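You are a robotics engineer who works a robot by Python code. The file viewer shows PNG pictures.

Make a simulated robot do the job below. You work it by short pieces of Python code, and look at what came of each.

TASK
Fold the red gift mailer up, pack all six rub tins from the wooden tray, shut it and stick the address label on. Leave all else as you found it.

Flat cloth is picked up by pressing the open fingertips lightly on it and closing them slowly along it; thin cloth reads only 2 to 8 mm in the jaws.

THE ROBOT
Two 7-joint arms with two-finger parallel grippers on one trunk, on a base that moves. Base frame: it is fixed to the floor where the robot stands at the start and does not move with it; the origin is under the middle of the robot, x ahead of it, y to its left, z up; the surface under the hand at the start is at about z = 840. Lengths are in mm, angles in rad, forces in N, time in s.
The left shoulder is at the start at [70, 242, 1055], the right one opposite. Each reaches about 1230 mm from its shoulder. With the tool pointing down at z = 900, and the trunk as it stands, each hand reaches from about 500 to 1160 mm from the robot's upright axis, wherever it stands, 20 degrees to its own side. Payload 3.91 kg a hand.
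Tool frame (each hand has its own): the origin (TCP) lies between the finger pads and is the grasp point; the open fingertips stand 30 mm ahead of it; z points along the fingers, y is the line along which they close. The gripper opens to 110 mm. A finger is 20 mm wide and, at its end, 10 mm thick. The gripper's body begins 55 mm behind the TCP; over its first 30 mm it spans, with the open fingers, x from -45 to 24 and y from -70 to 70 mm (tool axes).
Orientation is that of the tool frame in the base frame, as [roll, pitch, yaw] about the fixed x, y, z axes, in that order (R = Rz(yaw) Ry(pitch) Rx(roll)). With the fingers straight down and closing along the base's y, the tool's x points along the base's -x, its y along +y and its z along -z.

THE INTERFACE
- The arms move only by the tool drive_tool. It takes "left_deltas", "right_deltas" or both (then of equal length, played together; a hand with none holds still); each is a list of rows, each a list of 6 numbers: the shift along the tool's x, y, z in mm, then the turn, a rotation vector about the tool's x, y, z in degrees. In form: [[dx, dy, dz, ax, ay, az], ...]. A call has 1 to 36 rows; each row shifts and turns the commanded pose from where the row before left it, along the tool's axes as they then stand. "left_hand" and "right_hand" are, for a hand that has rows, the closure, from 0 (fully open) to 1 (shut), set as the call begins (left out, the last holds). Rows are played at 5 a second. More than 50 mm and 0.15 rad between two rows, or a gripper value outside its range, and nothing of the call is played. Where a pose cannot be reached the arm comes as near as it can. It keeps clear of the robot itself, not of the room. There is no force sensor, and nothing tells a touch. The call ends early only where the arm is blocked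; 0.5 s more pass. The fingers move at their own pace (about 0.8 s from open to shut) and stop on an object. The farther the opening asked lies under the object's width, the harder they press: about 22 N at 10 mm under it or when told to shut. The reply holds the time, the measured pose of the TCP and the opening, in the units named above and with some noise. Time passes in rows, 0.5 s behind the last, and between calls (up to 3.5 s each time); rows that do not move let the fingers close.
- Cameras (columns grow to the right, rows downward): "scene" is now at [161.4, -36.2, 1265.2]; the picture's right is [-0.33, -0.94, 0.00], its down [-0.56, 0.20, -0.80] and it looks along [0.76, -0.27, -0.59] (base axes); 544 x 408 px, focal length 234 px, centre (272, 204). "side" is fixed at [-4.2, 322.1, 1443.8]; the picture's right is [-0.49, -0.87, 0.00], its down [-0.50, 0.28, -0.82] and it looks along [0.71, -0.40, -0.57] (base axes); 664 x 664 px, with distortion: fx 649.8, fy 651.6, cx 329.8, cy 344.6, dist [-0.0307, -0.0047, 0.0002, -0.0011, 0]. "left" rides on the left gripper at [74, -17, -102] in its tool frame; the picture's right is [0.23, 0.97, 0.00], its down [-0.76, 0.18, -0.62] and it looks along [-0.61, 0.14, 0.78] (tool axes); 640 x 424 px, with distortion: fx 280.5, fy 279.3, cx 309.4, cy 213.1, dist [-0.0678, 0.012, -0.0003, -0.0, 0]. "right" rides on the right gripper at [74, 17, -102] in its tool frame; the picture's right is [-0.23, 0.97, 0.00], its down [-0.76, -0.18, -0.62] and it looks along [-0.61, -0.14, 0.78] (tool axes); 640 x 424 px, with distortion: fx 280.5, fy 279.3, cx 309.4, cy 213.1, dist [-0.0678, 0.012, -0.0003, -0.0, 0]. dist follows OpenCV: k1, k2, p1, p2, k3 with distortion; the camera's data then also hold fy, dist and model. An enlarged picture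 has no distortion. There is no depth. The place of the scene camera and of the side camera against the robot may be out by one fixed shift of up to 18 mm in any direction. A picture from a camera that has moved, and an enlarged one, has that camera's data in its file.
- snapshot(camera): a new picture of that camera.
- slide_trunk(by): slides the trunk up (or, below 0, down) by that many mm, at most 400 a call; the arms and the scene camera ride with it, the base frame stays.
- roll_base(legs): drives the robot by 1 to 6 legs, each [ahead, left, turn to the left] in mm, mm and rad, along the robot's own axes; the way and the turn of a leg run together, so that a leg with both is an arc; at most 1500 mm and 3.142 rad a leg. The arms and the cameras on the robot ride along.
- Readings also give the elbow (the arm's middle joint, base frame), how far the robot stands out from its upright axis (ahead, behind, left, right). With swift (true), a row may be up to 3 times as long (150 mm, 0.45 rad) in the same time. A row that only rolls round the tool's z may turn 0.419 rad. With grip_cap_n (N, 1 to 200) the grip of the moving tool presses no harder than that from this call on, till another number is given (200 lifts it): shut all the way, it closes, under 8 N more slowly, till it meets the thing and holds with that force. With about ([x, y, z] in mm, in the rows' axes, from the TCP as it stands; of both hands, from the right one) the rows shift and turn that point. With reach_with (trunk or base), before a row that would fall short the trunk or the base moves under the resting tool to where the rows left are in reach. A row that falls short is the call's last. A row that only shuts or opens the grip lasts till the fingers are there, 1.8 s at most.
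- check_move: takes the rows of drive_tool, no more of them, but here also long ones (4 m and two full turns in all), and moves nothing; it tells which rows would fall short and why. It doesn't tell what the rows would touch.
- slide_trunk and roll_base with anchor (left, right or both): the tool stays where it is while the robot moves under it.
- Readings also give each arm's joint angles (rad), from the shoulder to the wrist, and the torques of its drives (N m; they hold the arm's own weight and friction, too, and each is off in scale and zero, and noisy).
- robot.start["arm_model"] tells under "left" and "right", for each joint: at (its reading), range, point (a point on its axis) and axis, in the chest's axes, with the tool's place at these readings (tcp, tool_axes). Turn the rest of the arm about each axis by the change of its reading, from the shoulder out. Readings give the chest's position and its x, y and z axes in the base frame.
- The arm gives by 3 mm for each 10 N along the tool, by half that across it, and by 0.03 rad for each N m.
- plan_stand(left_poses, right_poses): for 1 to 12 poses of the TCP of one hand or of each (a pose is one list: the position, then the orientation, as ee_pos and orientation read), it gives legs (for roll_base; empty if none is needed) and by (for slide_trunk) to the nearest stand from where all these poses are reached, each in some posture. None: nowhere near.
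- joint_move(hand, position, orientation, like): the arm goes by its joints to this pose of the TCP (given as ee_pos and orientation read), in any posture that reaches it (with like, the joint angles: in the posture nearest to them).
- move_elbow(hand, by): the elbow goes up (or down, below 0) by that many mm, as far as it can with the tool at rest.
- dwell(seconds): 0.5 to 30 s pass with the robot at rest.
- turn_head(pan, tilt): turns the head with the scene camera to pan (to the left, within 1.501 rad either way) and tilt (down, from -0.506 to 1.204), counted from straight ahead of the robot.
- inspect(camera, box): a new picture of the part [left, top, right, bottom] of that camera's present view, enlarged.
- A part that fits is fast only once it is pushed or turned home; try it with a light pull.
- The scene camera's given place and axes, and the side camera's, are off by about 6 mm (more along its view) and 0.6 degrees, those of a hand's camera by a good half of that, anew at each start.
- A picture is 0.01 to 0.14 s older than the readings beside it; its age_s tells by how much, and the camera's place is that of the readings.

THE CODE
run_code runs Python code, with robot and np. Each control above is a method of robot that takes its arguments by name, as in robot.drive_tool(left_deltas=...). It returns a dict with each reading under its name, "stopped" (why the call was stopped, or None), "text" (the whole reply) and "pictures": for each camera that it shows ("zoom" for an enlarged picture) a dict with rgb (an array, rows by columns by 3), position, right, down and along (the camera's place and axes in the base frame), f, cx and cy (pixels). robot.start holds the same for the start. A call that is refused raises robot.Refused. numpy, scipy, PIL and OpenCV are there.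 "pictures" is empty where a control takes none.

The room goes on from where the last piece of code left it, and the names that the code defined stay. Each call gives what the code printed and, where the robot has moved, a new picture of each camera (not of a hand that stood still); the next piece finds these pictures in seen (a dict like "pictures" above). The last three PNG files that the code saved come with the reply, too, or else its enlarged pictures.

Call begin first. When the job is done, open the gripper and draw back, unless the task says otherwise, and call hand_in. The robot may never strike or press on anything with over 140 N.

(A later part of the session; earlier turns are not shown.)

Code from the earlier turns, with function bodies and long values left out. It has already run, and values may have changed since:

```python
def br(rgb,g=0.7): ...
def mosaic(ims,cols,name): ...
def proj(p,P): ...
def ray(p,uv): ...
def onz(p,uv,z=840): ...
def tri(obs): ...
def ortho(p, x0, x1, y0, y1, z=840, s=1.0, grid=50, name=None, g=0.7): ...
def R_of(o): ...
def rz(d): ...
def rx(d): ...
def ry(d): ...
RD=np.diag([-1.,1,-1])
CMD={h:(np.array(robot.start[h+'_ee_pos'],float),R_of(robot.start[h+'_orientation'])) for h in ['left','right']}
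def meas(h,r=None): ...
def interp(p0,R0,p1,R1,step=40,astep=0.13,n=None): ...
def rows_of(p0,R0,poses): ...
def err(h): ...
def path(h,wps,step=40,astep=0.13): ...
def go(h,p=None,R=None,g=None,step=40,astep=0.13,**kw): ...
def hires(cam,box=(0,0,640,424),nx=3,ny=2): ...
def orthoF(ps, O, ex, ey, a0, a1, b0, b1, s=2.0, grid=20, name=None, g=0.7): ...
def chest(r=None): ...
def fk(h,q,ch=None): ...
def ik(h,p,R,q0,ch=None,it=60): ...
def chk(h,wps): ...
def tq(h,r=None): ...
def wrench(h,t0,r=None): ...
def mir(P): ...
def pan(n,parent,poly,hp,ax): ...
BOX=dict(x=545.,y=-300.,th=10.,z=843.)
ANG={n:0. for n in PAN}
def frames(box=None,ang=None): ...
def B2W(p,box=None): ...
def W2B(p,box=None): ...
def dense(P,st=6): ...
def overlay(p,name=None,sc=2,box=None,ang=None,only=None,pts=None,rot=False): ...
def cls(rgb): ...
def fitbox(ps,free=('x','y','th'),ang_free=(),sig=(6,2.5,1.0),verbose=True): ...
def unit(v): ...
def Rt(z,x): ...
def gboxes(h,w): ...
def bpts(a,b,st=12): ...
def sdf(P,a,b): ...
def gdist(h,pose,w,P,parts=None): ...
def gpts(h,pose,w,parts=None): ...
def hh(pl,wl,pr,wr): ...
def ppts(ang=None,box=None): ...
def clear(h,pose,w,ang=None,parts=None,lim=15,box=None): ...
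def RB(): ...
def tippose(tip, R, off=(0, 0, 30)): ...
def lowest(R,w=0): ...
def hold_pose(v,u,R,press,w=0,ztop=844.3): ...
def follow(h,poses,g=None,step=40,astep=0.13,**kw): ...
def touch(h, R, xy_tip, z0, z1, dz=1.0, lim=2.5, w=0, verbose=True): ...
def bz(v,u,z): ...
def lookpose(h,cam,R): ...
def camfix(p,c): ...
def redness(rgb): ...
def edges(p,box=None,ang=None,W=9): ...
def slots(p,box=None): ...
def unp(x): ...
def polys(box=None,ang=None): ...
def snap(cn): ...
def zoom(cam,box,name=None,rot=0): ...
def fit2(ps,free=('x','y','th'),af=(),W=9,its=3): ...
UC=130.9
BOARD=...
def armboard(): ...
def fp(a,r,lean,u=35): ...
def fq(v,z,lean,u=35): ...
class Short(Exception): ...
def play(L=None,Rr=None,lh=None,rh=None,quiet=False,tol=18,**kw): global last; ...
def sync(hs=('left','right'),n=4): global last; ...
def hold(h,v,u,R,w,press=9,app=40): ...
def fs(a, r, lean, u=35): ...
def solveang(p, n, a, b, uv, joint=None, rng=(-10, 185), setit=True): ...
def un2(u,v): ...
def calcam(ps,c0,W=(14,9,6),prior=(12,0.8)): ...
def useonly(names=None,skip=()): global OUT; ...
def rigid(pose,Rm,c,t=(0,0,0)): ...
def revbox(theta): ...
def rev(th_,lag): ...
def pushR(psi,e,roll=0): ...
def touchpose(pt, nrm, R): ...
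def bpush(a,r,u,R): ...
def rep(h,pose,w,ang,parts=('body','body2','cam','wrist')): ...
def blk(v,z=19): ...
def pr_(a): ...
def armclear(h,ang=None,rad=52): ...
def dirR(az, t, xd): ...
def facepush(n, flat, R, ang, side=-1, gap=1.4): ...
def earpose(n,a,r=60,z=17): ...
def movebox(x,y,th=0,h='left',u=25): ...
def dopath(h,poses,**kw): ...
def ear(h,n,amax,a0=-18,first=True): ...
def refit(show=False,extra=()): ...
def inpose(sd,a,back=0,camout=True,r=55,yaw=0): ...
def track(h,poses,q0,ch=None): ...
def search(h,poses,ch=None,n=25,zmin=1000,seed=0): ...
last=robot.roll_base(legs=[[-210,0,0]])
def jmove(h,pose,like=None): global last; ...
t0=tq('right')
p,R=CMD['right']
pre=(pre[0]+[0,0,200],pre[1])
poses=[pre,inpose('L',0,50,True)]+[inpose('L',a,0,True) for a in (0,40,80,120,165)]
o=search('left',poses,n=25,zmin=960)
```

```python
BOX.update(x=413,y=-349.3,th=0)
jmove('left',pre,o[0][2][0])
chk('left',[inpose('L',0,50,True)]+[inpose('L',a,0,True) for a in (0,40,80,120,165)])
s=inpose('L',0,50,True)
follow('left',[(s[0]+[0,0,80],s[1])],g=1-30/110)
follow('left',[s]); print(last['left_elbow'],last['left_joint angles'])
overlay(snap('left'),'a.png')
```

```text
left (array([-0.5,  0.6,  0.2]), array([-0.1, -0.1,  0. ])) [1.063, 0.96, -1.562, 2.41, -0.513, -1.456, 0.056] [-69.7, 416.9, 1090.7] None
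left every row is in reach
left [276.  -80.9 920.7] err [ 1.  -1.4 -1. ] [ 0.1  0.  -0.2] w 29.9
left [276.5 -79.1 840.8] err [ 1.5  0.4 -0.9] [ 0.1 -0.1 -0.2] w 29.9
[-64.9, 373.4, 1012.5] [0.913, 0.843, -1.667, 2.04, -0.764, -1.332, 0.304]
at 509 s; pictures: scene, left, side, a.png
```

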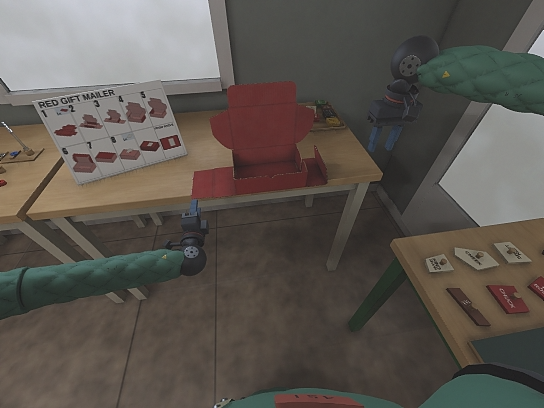

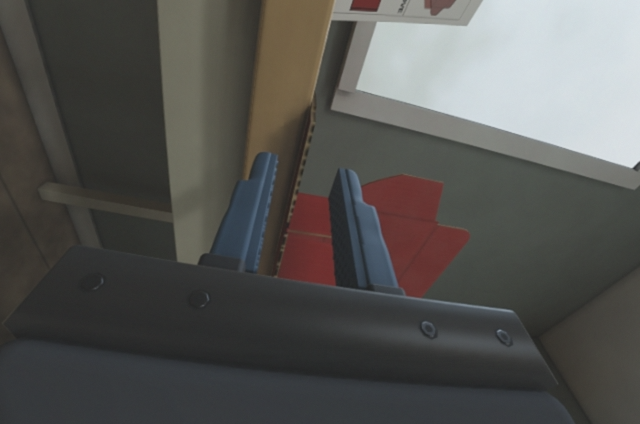

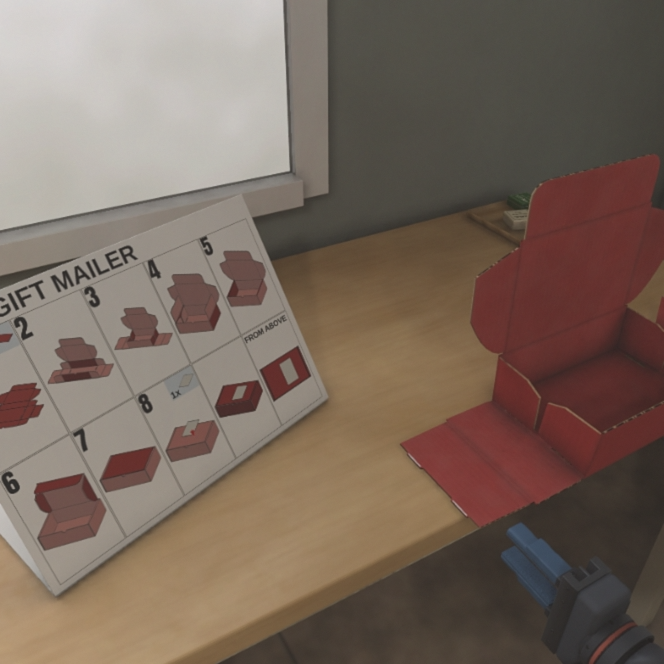

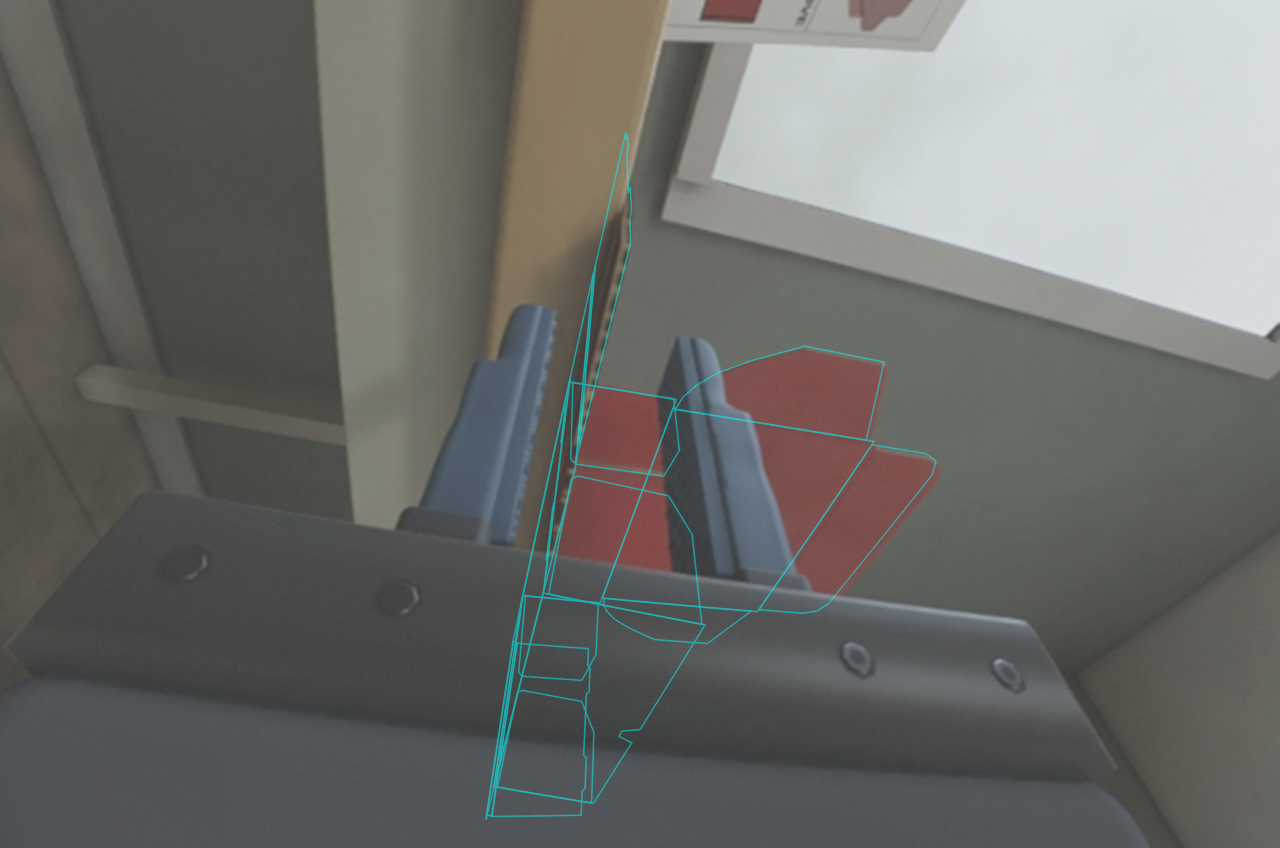

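```python
follow('left',[inpose('L',0,10,True),inpose('L',0,1,True)],step=10)
play(lh=1.0)
follow('left',[inpose('L',a,1,True) for a in list(np.arange(5,165,5))+[167]])
ANG.update(TL=83,IL=83)
overlay(zoom('side',[400,330,640,570]),'a.png',sc=1.3)
follow('left',[inpose('L',a,1,True) for a in np.arange(161,100,-6)])
play(lh=1-40/110)
follow('left',[inpose('L',101,80,True)],step=20)
ANG.update(TL=50,IL=50)
overlay(zoom('scene',[200,130,340,235]),'b.png')
```

```text
left [325.2 -79.8 841.2] err [ 1.2 -0.3 -0.5] [ 0.1 -0.1 -0.2] w 29.9
left [325.3 -79.9 841. ] err [ 1.3 -0.4 -0.7] [0.1 0.  0.2] w 2.3
left [ 325.9 -193.3  863.1] err [ 1.9 -0.2  0.3] [-0.2 -0.1  0.1] w 2.3
left [ 324.6 -145.5  902.2] err [0.6 0.3 0.2] [-0.   0.2 -0.1] w 2.3
left [ 323.8 -146.3  902.3] err [-0.2 -0.5  0.3] [ 0.1  0.3 -0.1] w 40.1
left [ 243.9 -145.4  902.9] err [-1.1  0.4  0.9] [-0.   0.3 -0.2] w 40.1
at 523 s; pictures: scene, left, side, a.png, b.png
```

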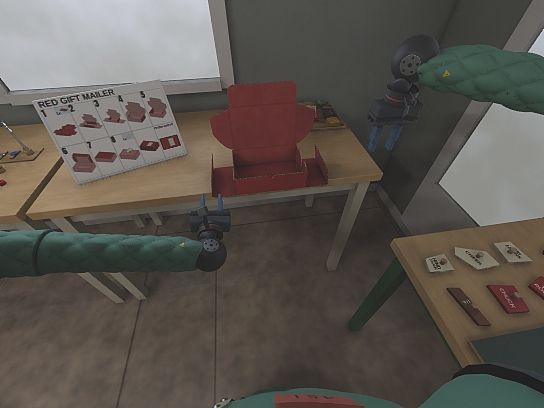

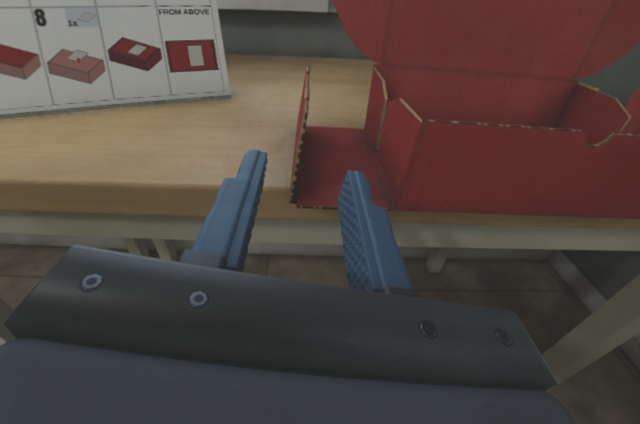

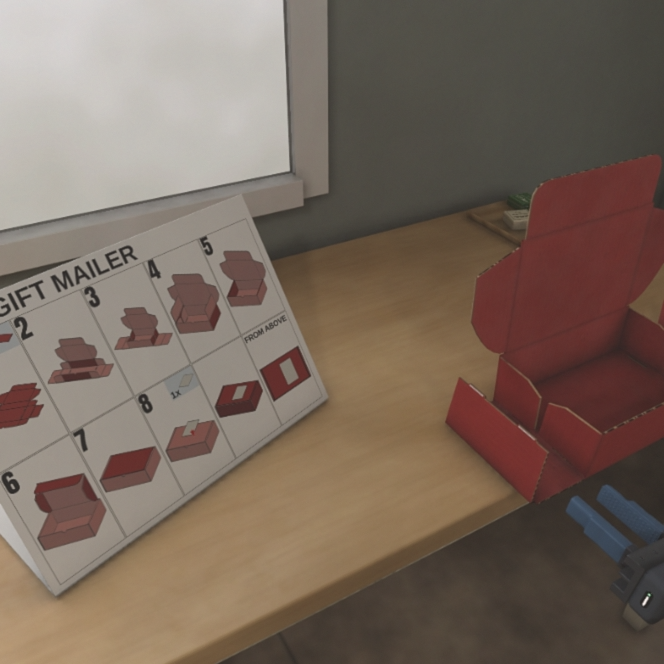

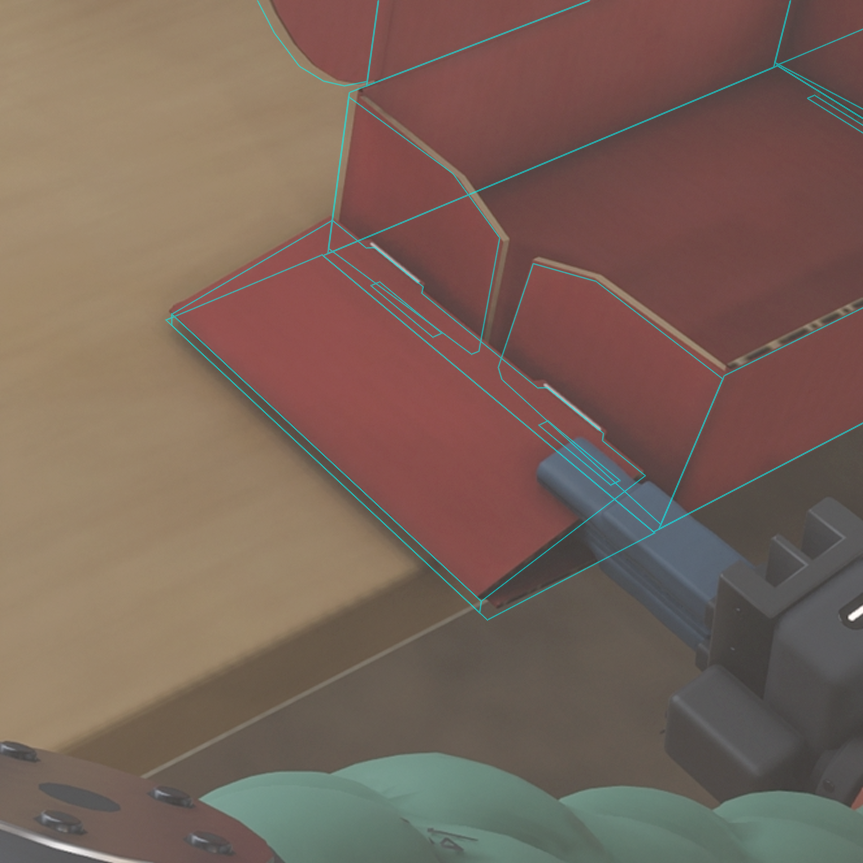

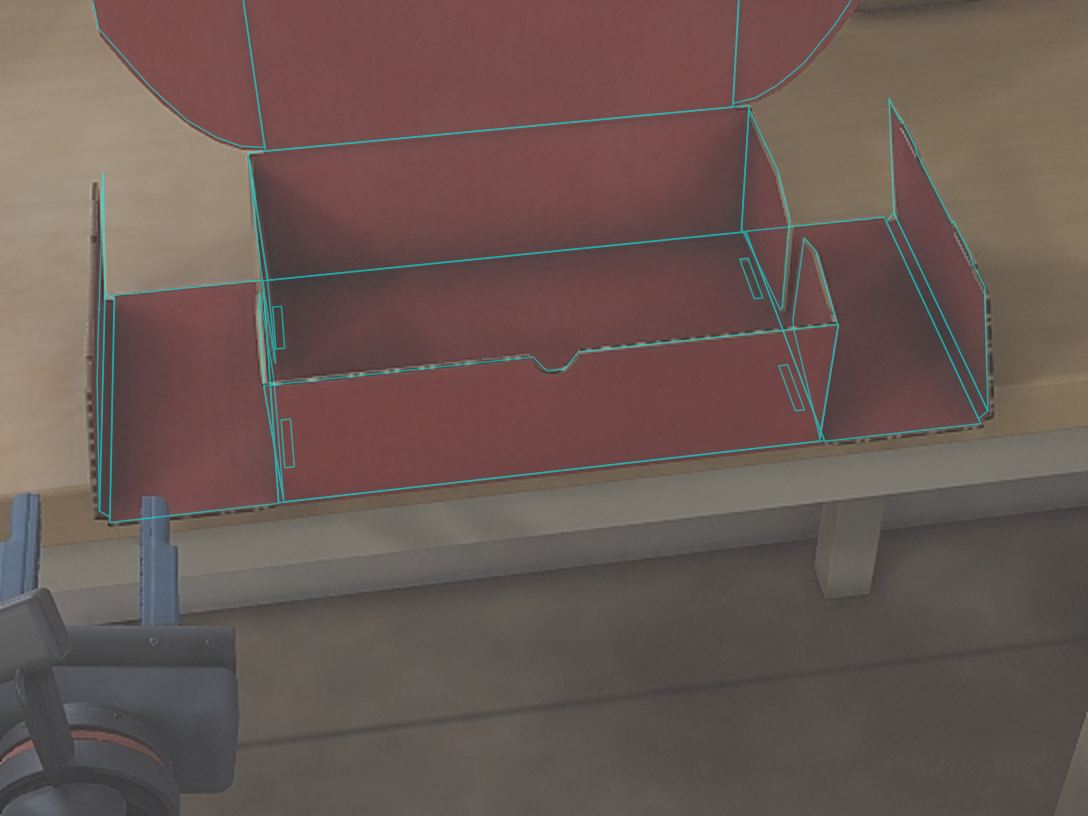

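```python
ANG.update(TL=49,IL=49)
useonly(['SL','SR'])
BOX.update(x=413.5,y=-349.6,th=0)
Rh=RB()@RD
print(clear('right',hold_pose(12,-70,Rh,0,70),70,{'SL':90},lim=25))
follow('right',[hold_pose(12,-70,Rh,-140,70)],g=1-70/110)
hold('right',12,-70,Rh,70,press=8,app=60)
def barpose(sd,sig,R,r=56,back=0,gap=0):
    s=1 if sd=='L' else -1
    Rn,t=frames(None,{'S'+sd:sig})['S'+sd]; nr=-Rn[:,2]
    p,R=touchpose(Rn@np.array([-62.,s*(UC+r),-2.7])+t+nr*(1+gap),nr,R)
    return p-R[:,2]*back,R
Rbar=inpose('L',90,0,True)[1]
for sg in (0,30,60,90): print(sg,clear('left',barpose('L',sg,Rbar),0,{'SL':sg},lim=12),hh(barpose('L',sg,Rbar),0,CMD['right'],70))
follow('left',[barpose('L',0,Rbar,back=70,gap=6)],g=1.0)
follow('left',[barpose('L',0,Rbar,back=0,gap=6)],step=15)
follow('left',[barpose('L',a,Rbar) for a in np.arange(0,71,5)])
ANG['SL']=70
overlay(zoom('side',[420,300,660,540]),'a.png',sc=1.5)
overlay(zoom('scene',[200,130,340,235]),'b.png')
```

```text
{'base': (1.2, 'f+'), 'eFR': (16.6, 'g-'), 'eBR': (10.6, 'g-'), 'SR': (16.0, 'f-')}
right [ 425.9 -419.2 1015. ] err [0.4 0.4 0.7] [ 0.2 -0.2 -0. ] w 69.9
right [ 426.  -417.4  872.3] err [0.5 2.2 6. ] [-0.1  0.  -0. ] w 70.0
hold force [-3.1 -1.5 15. ]
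0 {'SL': (2.7, 'f-'), 'TL': (9.0, 'g-')} (176.1, 'body')
30 {'SL': (1.7, 'g+')} (163.3, 'body')
60 {'SL': (1.7, 'g+')} (140.8, 'body')
90 {'F': (0.2, 'g+'), 'eFL': (0.2, 'g+'), 'SL': (1.7, 'g+')} (111.1, 'body')
left [ 251.8 -164.   824.2] err [ 0.3 -1.3 -0.2] [ 0.1  0.1 -0.1] w 0.0
left [ 321.9 -163.5  826.3] err [ 0.4 -0.8  1.9] [0.2 0.1 0.2] w 0.0
left [ 323.1 -185.8  891.3] err [ 1.6 -0.6  0.8] [ 0.2  0.1 -0. ] w 0.0
at 534 s; pictures: scene, right, left, side, a.png, b.png
```

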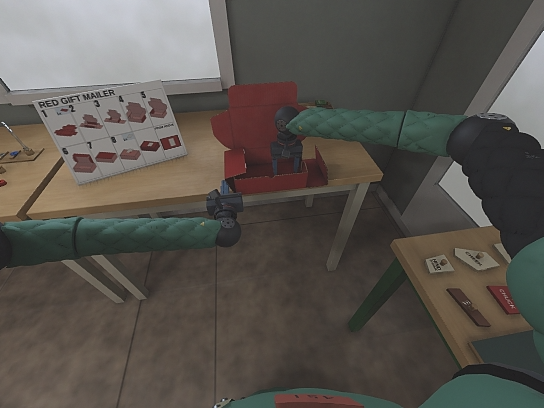

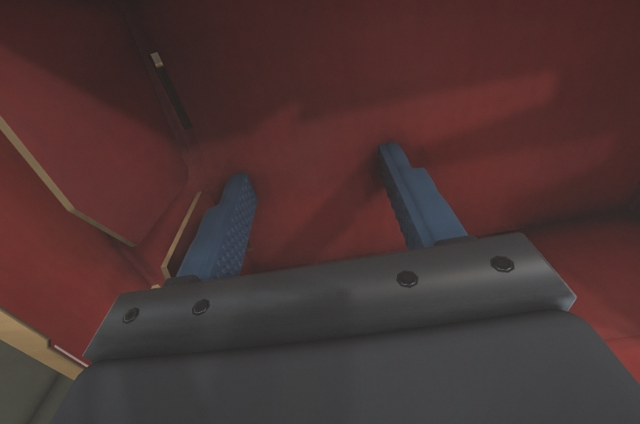

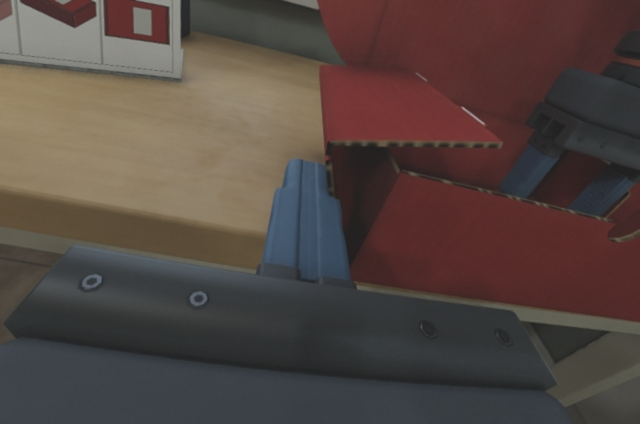

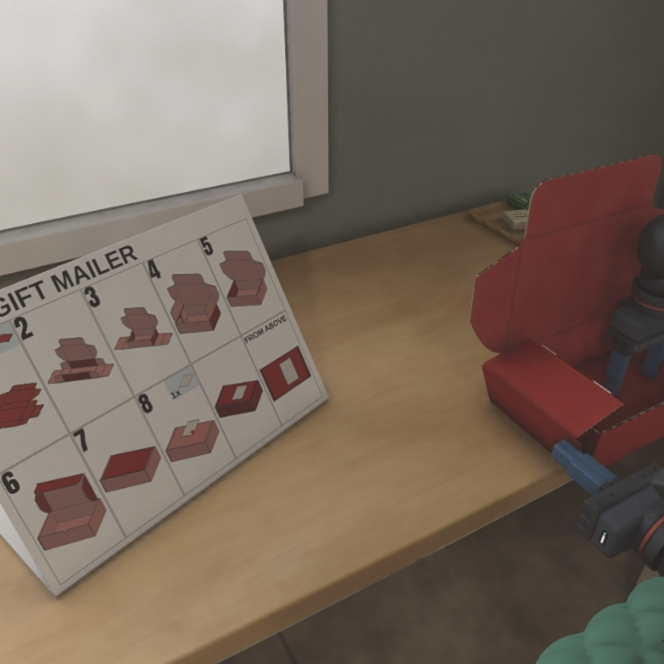

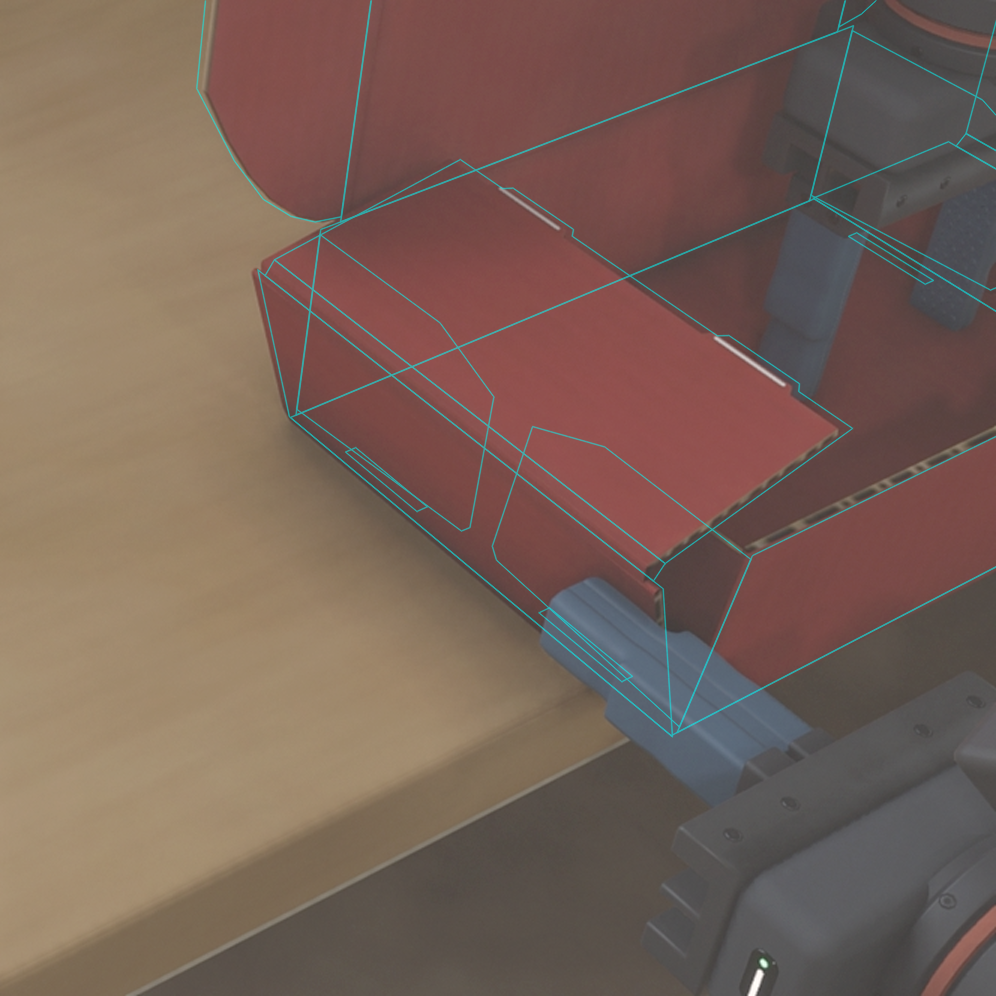

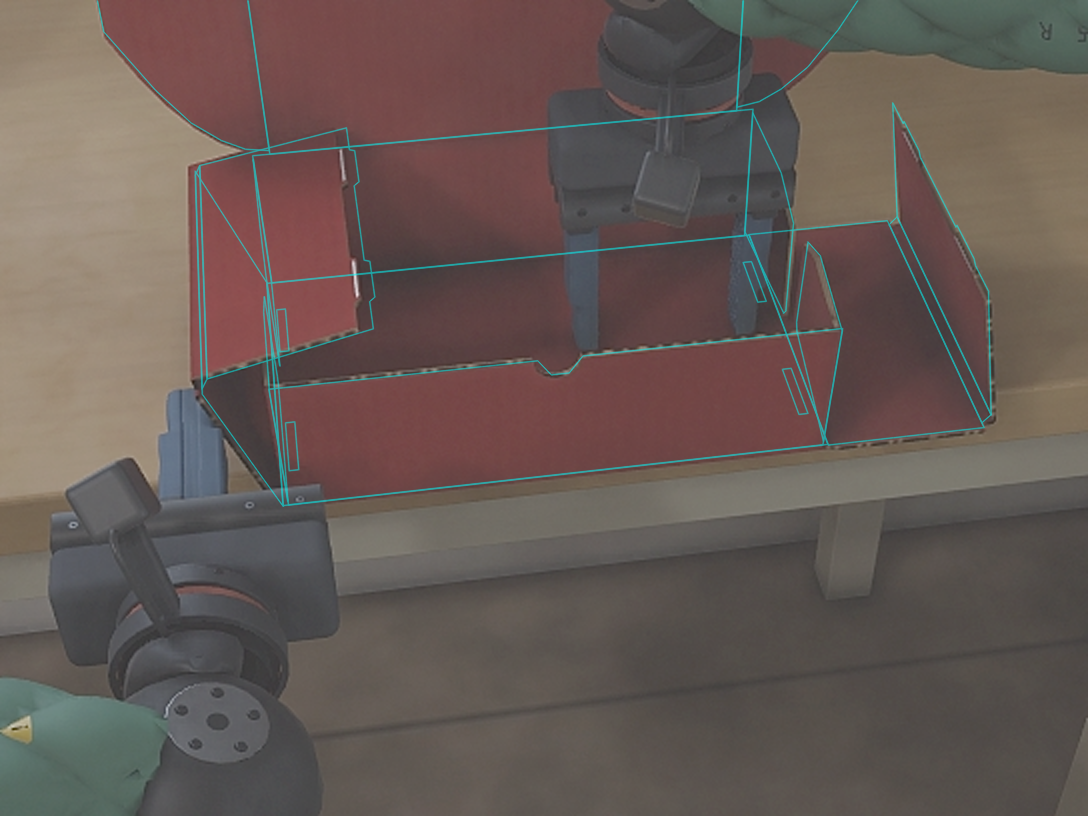

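```python
t0=tq('left')
follow('left',[barpose('L',a,Rbar) for a in (75,80,84,87,89)]); print(wrench('left',t0))
ANG['SL']=89
overlay(zoom('side',[420,300,660,540]),'a.png',sc=1.5)
overlay(zoom('scene',[210,140,290,200]),'b.png')
follow('left',[barpose('L',a,Rbar) for a in np.arange(84,39,-6)])
follow('left',[barpose('L',42,Rbar,back=90)],step=25)
ANG['SL']=56
overlay(zoom('scene',[200,130,340,235]),'c.png')
```

```text
left [ 320.8 -205.   899.6] err [-0.7 -0.1  0.8] [0.2 0.2 0.2] w 0.0
[ 1.1 -0.3 -0.4]
left [ 322.7 -165.7  869.2] err [1.2 0.4 0.9] [0.2 0.1 0.1] w 0.0
left [ 231.3 -167.8  869.2] err [-0.2 -1.7  0.9] [ 0.1  0.1 -0.1] w 0.0
at 539 s; pictures: scene, left, side, a.png, b.png, c.png
```

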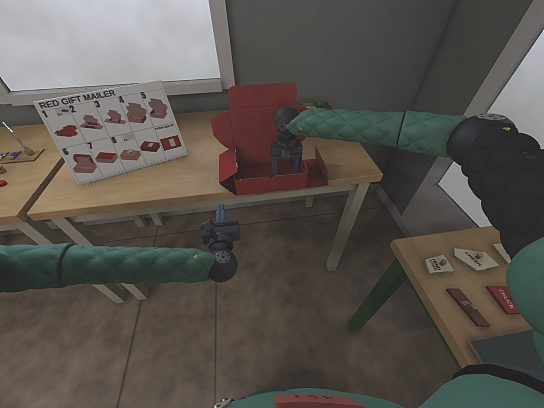

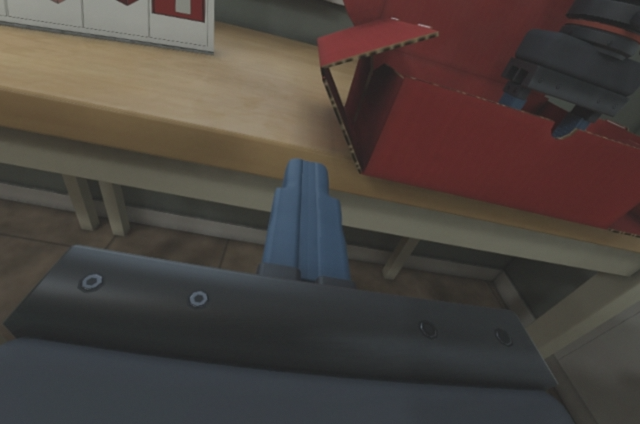

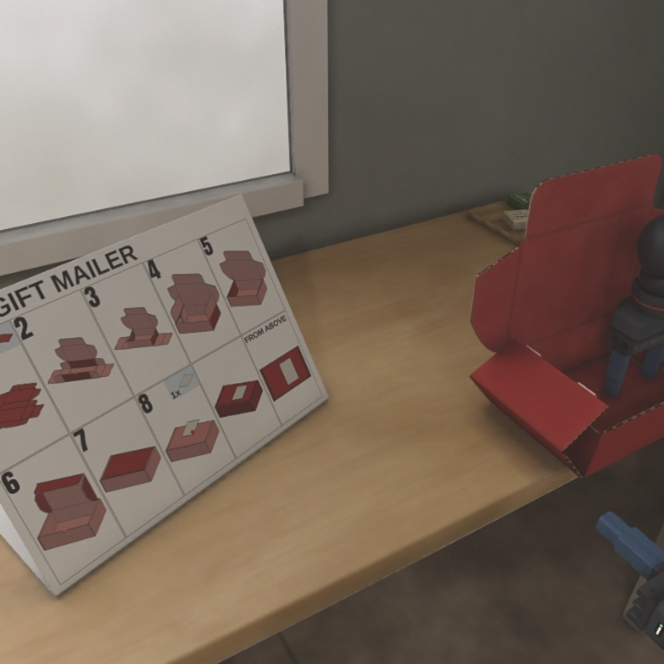

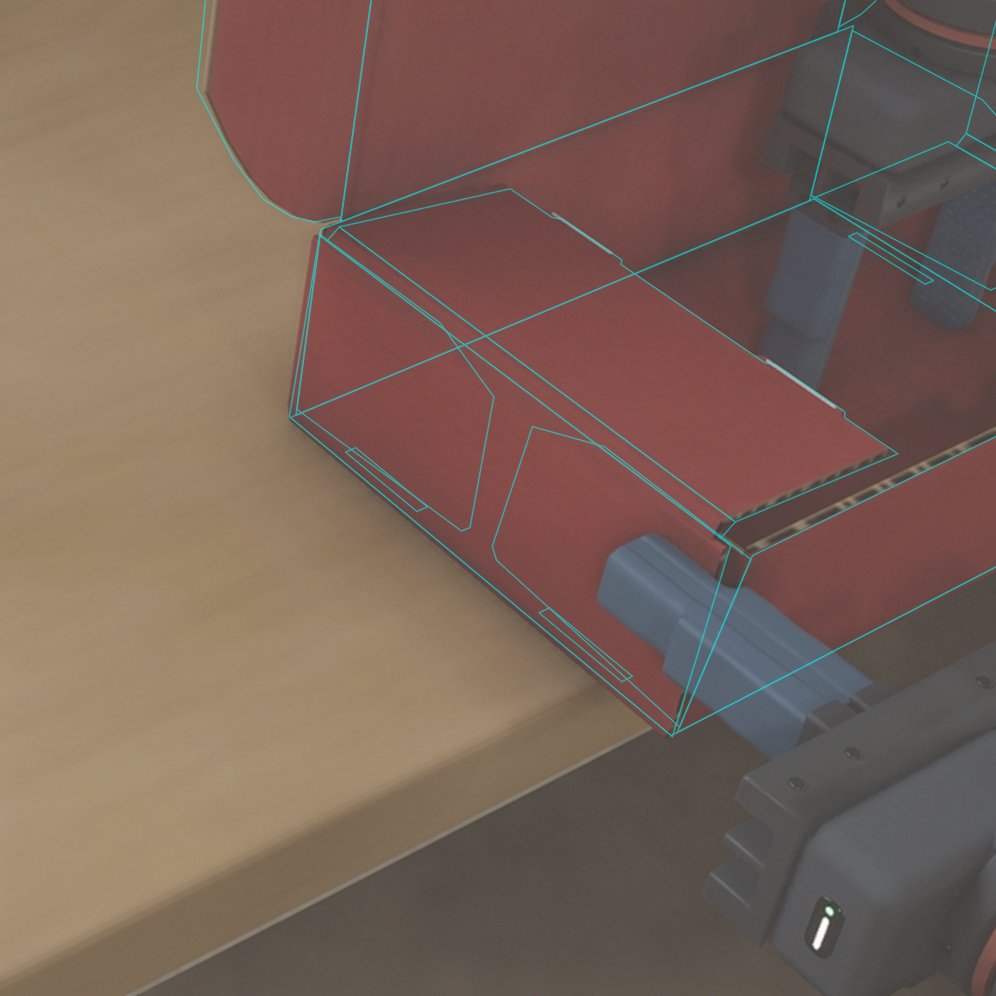

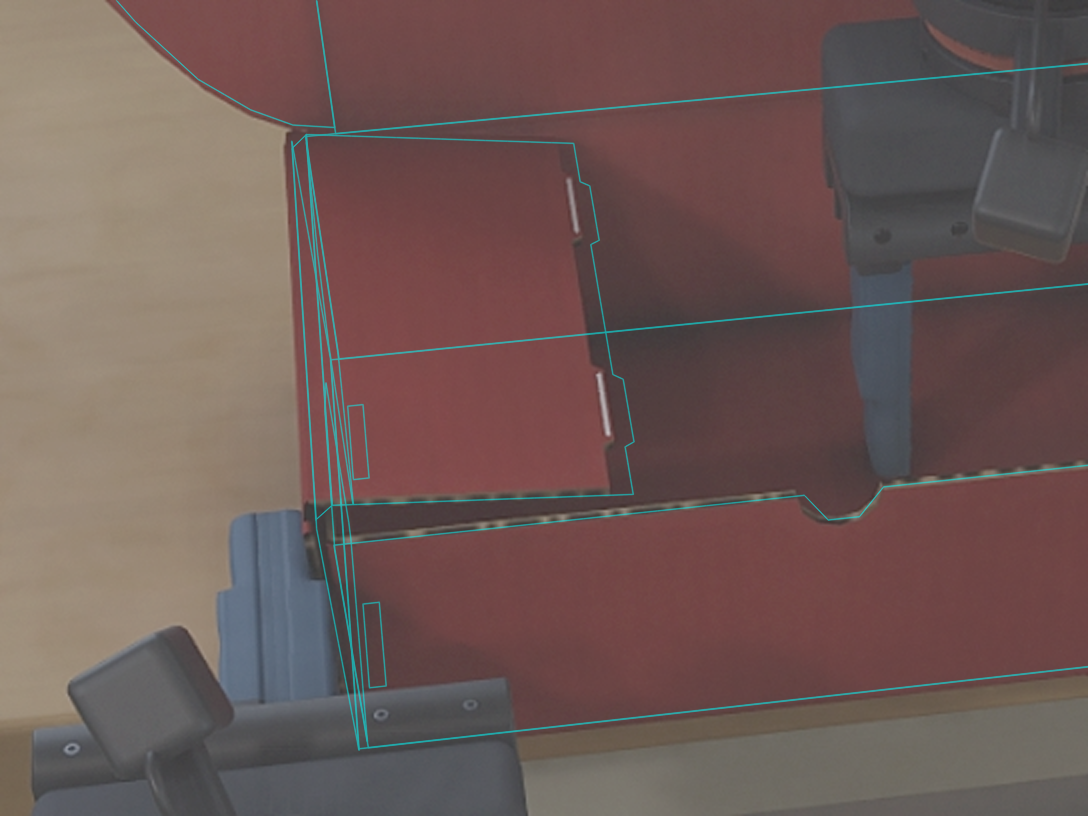

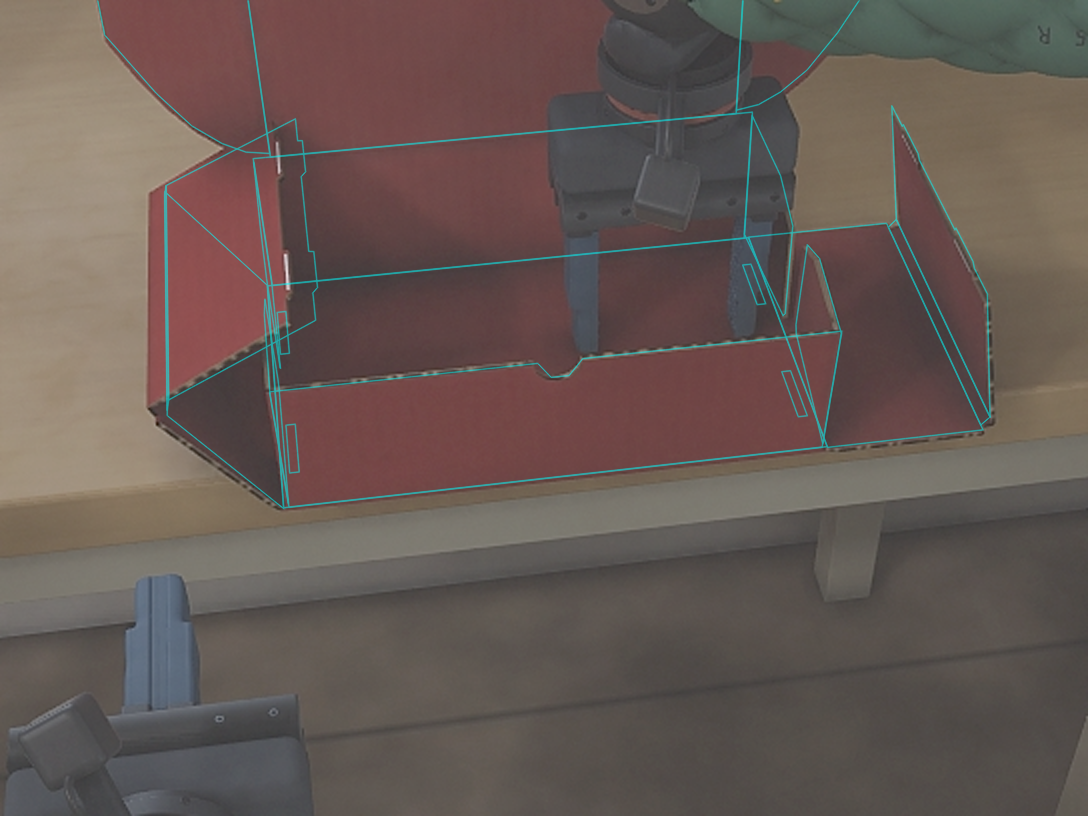

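```python
BOX['z']=841.75; ANG.update(SL=50)
p,R=CMD['left']; follow('left',[([215,-90,1040],inpose('L',0,0,True)[1])])
jmove('left',([230,-20,1100],RD),[1.997, 1.042, -1.948, 2.103, -1.395, 1.461, -2.133])
def pinch(sd,sig,l,tau,w,v=0,out=0):
    s=1 if sd=='L' else -1; sg=np.radians(sig); ta=np.radians(tau)
    o=np.array([UC+l*np.cos(sg)+(1.35+out)*np.sin(sg), l*np.sin(sg)-(1.35+out)*np.cos(sg)])
    c=o+w/2*np.array([-np.cos(ta),np.sin(ta)])
    return tippose(B2W([v,s*c[0],c[1]]),RB()@rx(-s*tau)@RD)
for sg in (50,70,90):
    s=pinch('L',sg,62,105-sg,60); print(sg,clear('left',s,60,{'SL':sg},lim=12),hh(s,60,CMD['right'],70),gdist('left',s,60,BOARD))
print(hh(pinch('L',90,32,0,48),48,CMD['right'],70))
s=pinch('L',48,66,57,60,out=3)
up=(s[0]-s[1][:,2]*60,s[1])
chk('left',[(up[0]+[0,0,50],up[1]),up,s,pinch('L',90,62,15,60),pinch('L',90,18,0,12)])
follow('left',[(up[0]+[0,0,50],up[1]),up],g=1-60/110)
overlay(snap('left'),'a.png',rot=True)
overlay(zoom('scene',[200,130,340,235]),'b.png')
```

```text
left [ 215.5  -89.1 1040.2] err [0.5 0.9 0.2] [ 0.1  0.  -0.1] w 0.0
left (array([1.3, 1.6, 1.2]), array([-0. , -0.2,  0. ])) [1.906, 0.935, -1.895, 2.089, -1.435, 1.424, -2.028] [-34.7, 407.3, 1360.3] None
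50 {'SL': (2.0, 'f+'), 'TL': (5.4, 'f+'), 'IL': (4.5, 'f-')} (129.8, 'f-') (183.2, 'body2')
70 {'SL': (2.0, 'f+'), 'TL': (5.4, 'f+'), 'IL': (4.5, 'f-')} (94.1, 'f-') (215.3, 'body')
90 {'eFL': (4.2, 'f+'), 'eBL': (5.3, 'f+'), 'SL': (2.0, 'f+'), 'TL': (5.4, 'f+'), 'IL': (4.5, 'f-')} (54.3, 'body') (249.3, 'body')
(34.2, 'body')
left every row is in reach
left [ 412.5 -112.9  962.2] err [-1.  -0.7  0.1] [-0.2  0.1 -0.2] w 60.5
at 549 s; pictures: scene, left, side, a.png, b.png
```

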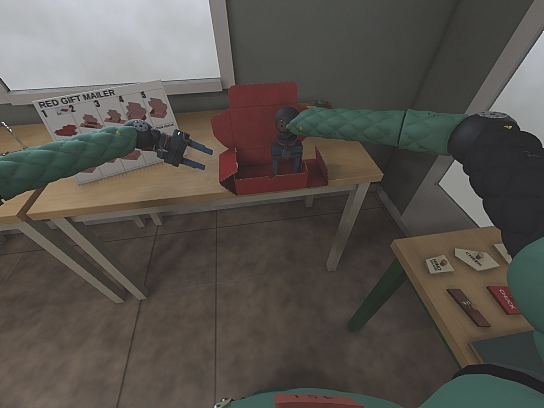

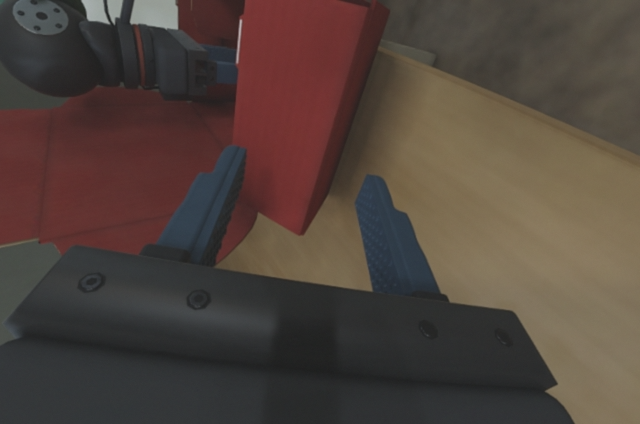

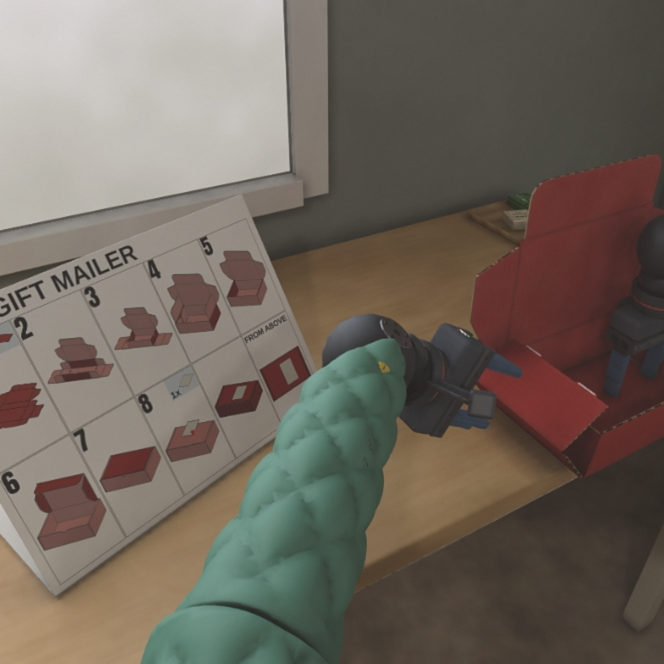

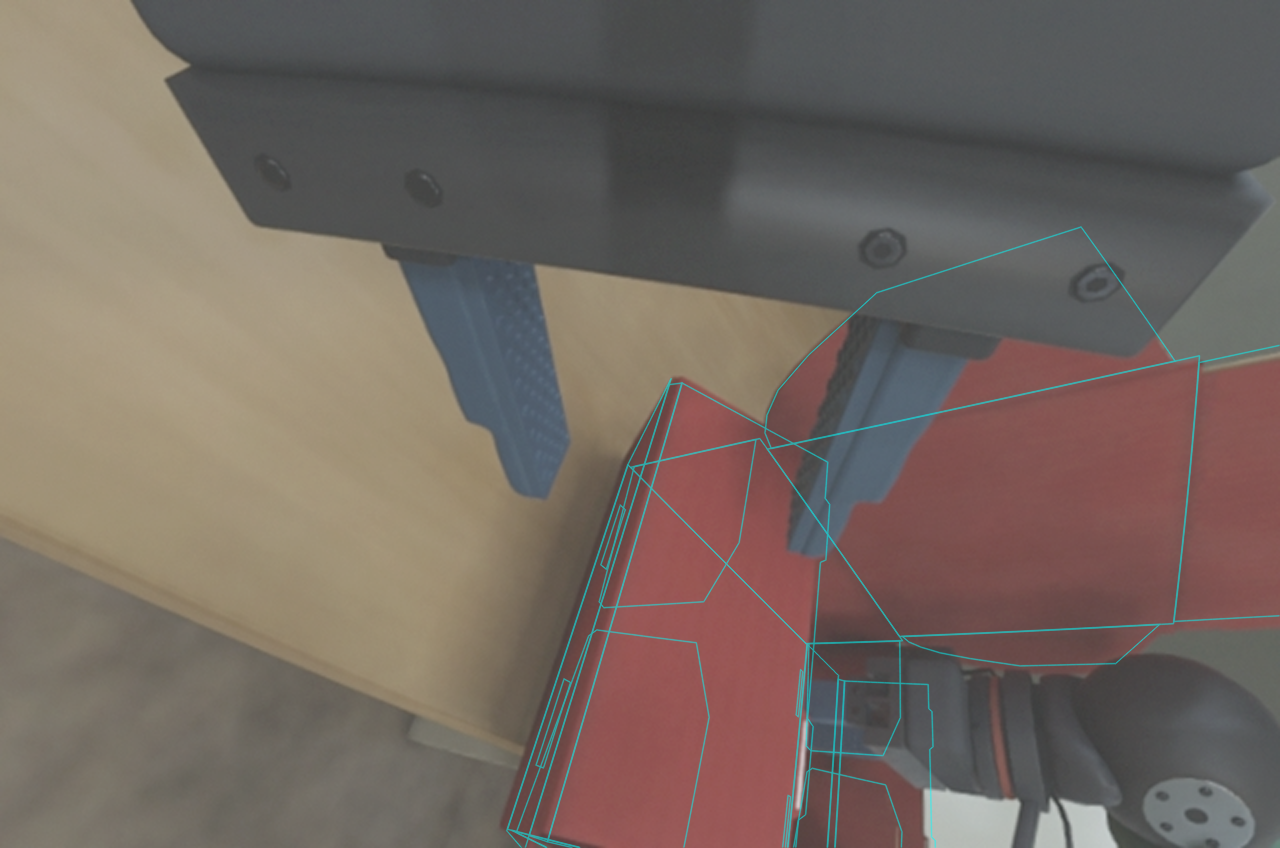

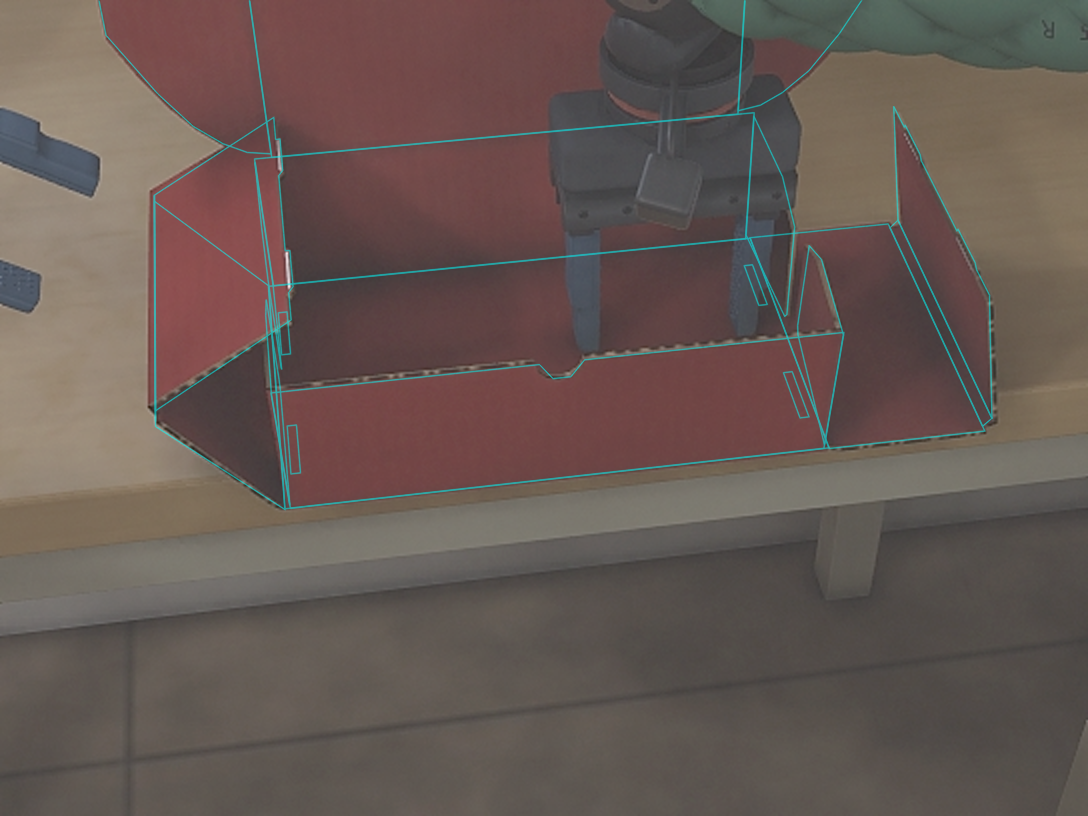

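```python
follow('left',[s],step=12)
follow('left',[pinch('L',sg,63,105-sg,60) for sg in np.arange(52,89,4)]+[pinch('L',90,62,15,60)])
ims=[br(zoom('scene',[210,135,300,202])['rgb'])]
t0=tq('left')
follow('left',[pinch('L',90,56,9,60),pinch('L',90,50,3,60),pinch('L',90,46,0,60)],step=4); print(wrench('left',t0))
ims.append(br(zoom('scene',[210,135,300,202])['rgb']))
mosaic(ims,2,'a.png')
```

```text
left [ 413.2 -163.2  928.3] err [-0.3 -0.7 -1.1] [ 0.   0.2 -0.2] w 60.5
left [ 413.7 -238.5  939.2] err [ 0.2  0.1 -1.3] [ 0.2  0.1 -0.1] w 60.9
left [ 413.5 -247.8  919.8] err [ 0.  -0.4  2. ] [ 0.3 -0.2 -0.3] w 61.7
[-0.7  1.4  2.4]
at 555 s; pictures: scene, left, side, a.png
```

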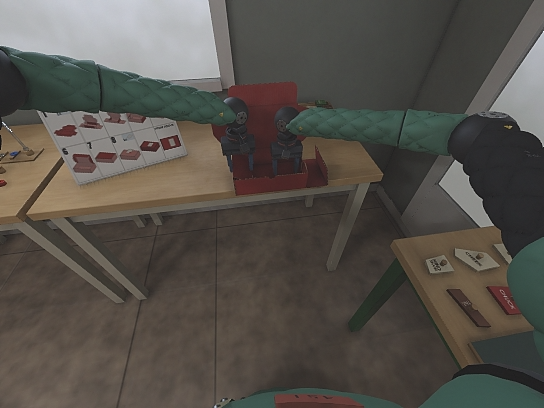

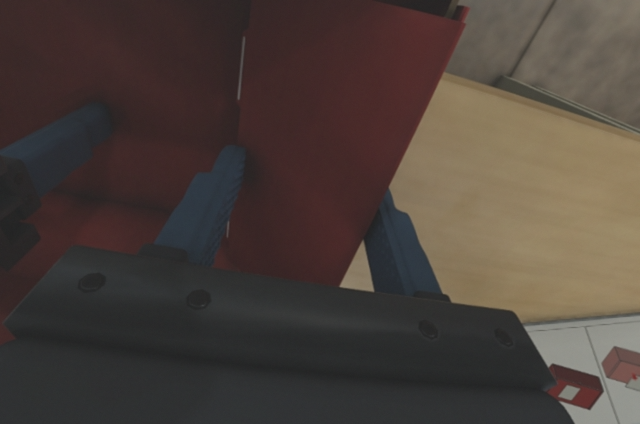

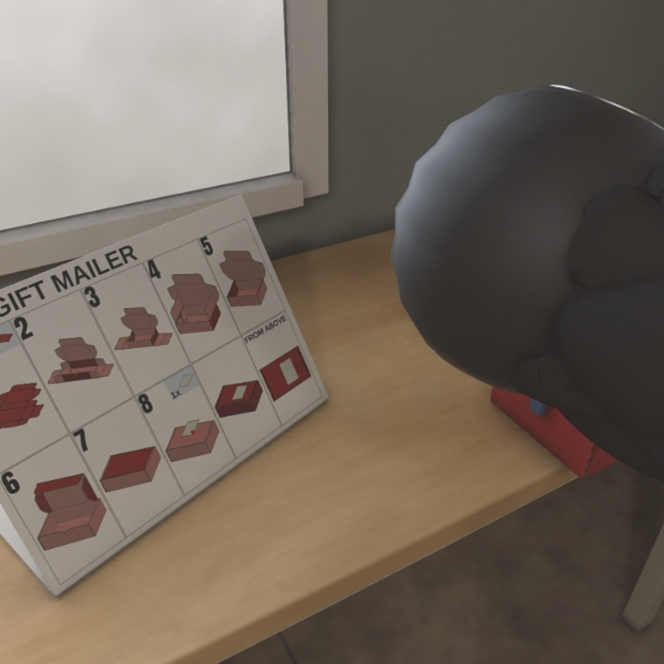

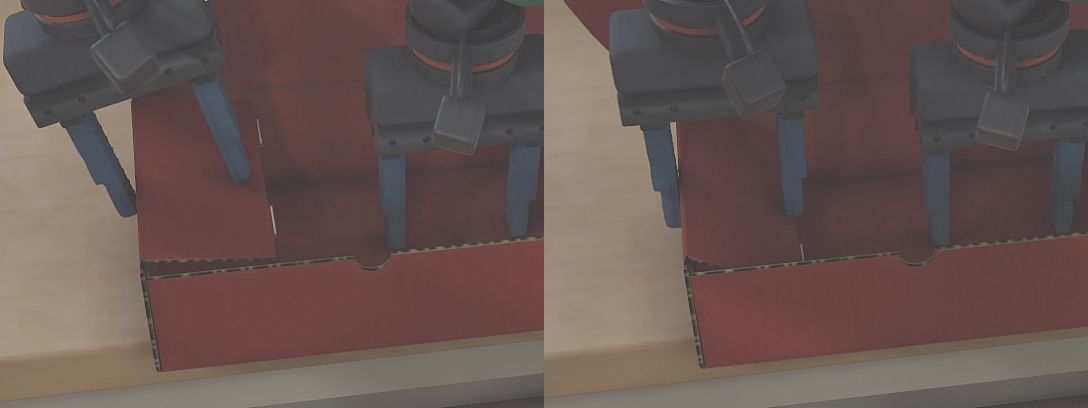

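```python
ims=[]
for l,w_ in [(41,53),(35,46),(29,39),(25,32),(22,25),(20,18)]:
    play(L=[pinch('L',90,l,0,w_+2)]*2,lh=1-w_/110,quiet=True)
    print(l,w_,last['left_width'],err('left')[0],wrench('left',t0))
    ims.append(br(snap('left')['rgb'],0.55)[::-1,::-1])
mosaic(ims,3,'a.png')
zoom('scene',[210,135,300,202],'b.png')
```

```text
41 53 53.6 [-0.4 -1.5  0. ] [0.7 1.9 3.2]
35 46 46.0 [-0.1  0.3 -0.1] [ 0.7 -4.3 -1. ]
29 39 39.4 [-0.9  0.5  1.1] [-1.  -3.9  0.3]
25 32 30.3 [ 0.  -0.9  0.8] [ 0.6 -4.3  1.6]
22 25 25.9 [-0.6 -0.4  1.9] [ 0.9 -6.4  3.6]
20 18 19.1 [ 0.8 -0.9  1.4] [-1.2 -8.7  1.7]
at 559 s; pictures: scene, left, side, a.png, b.png
```

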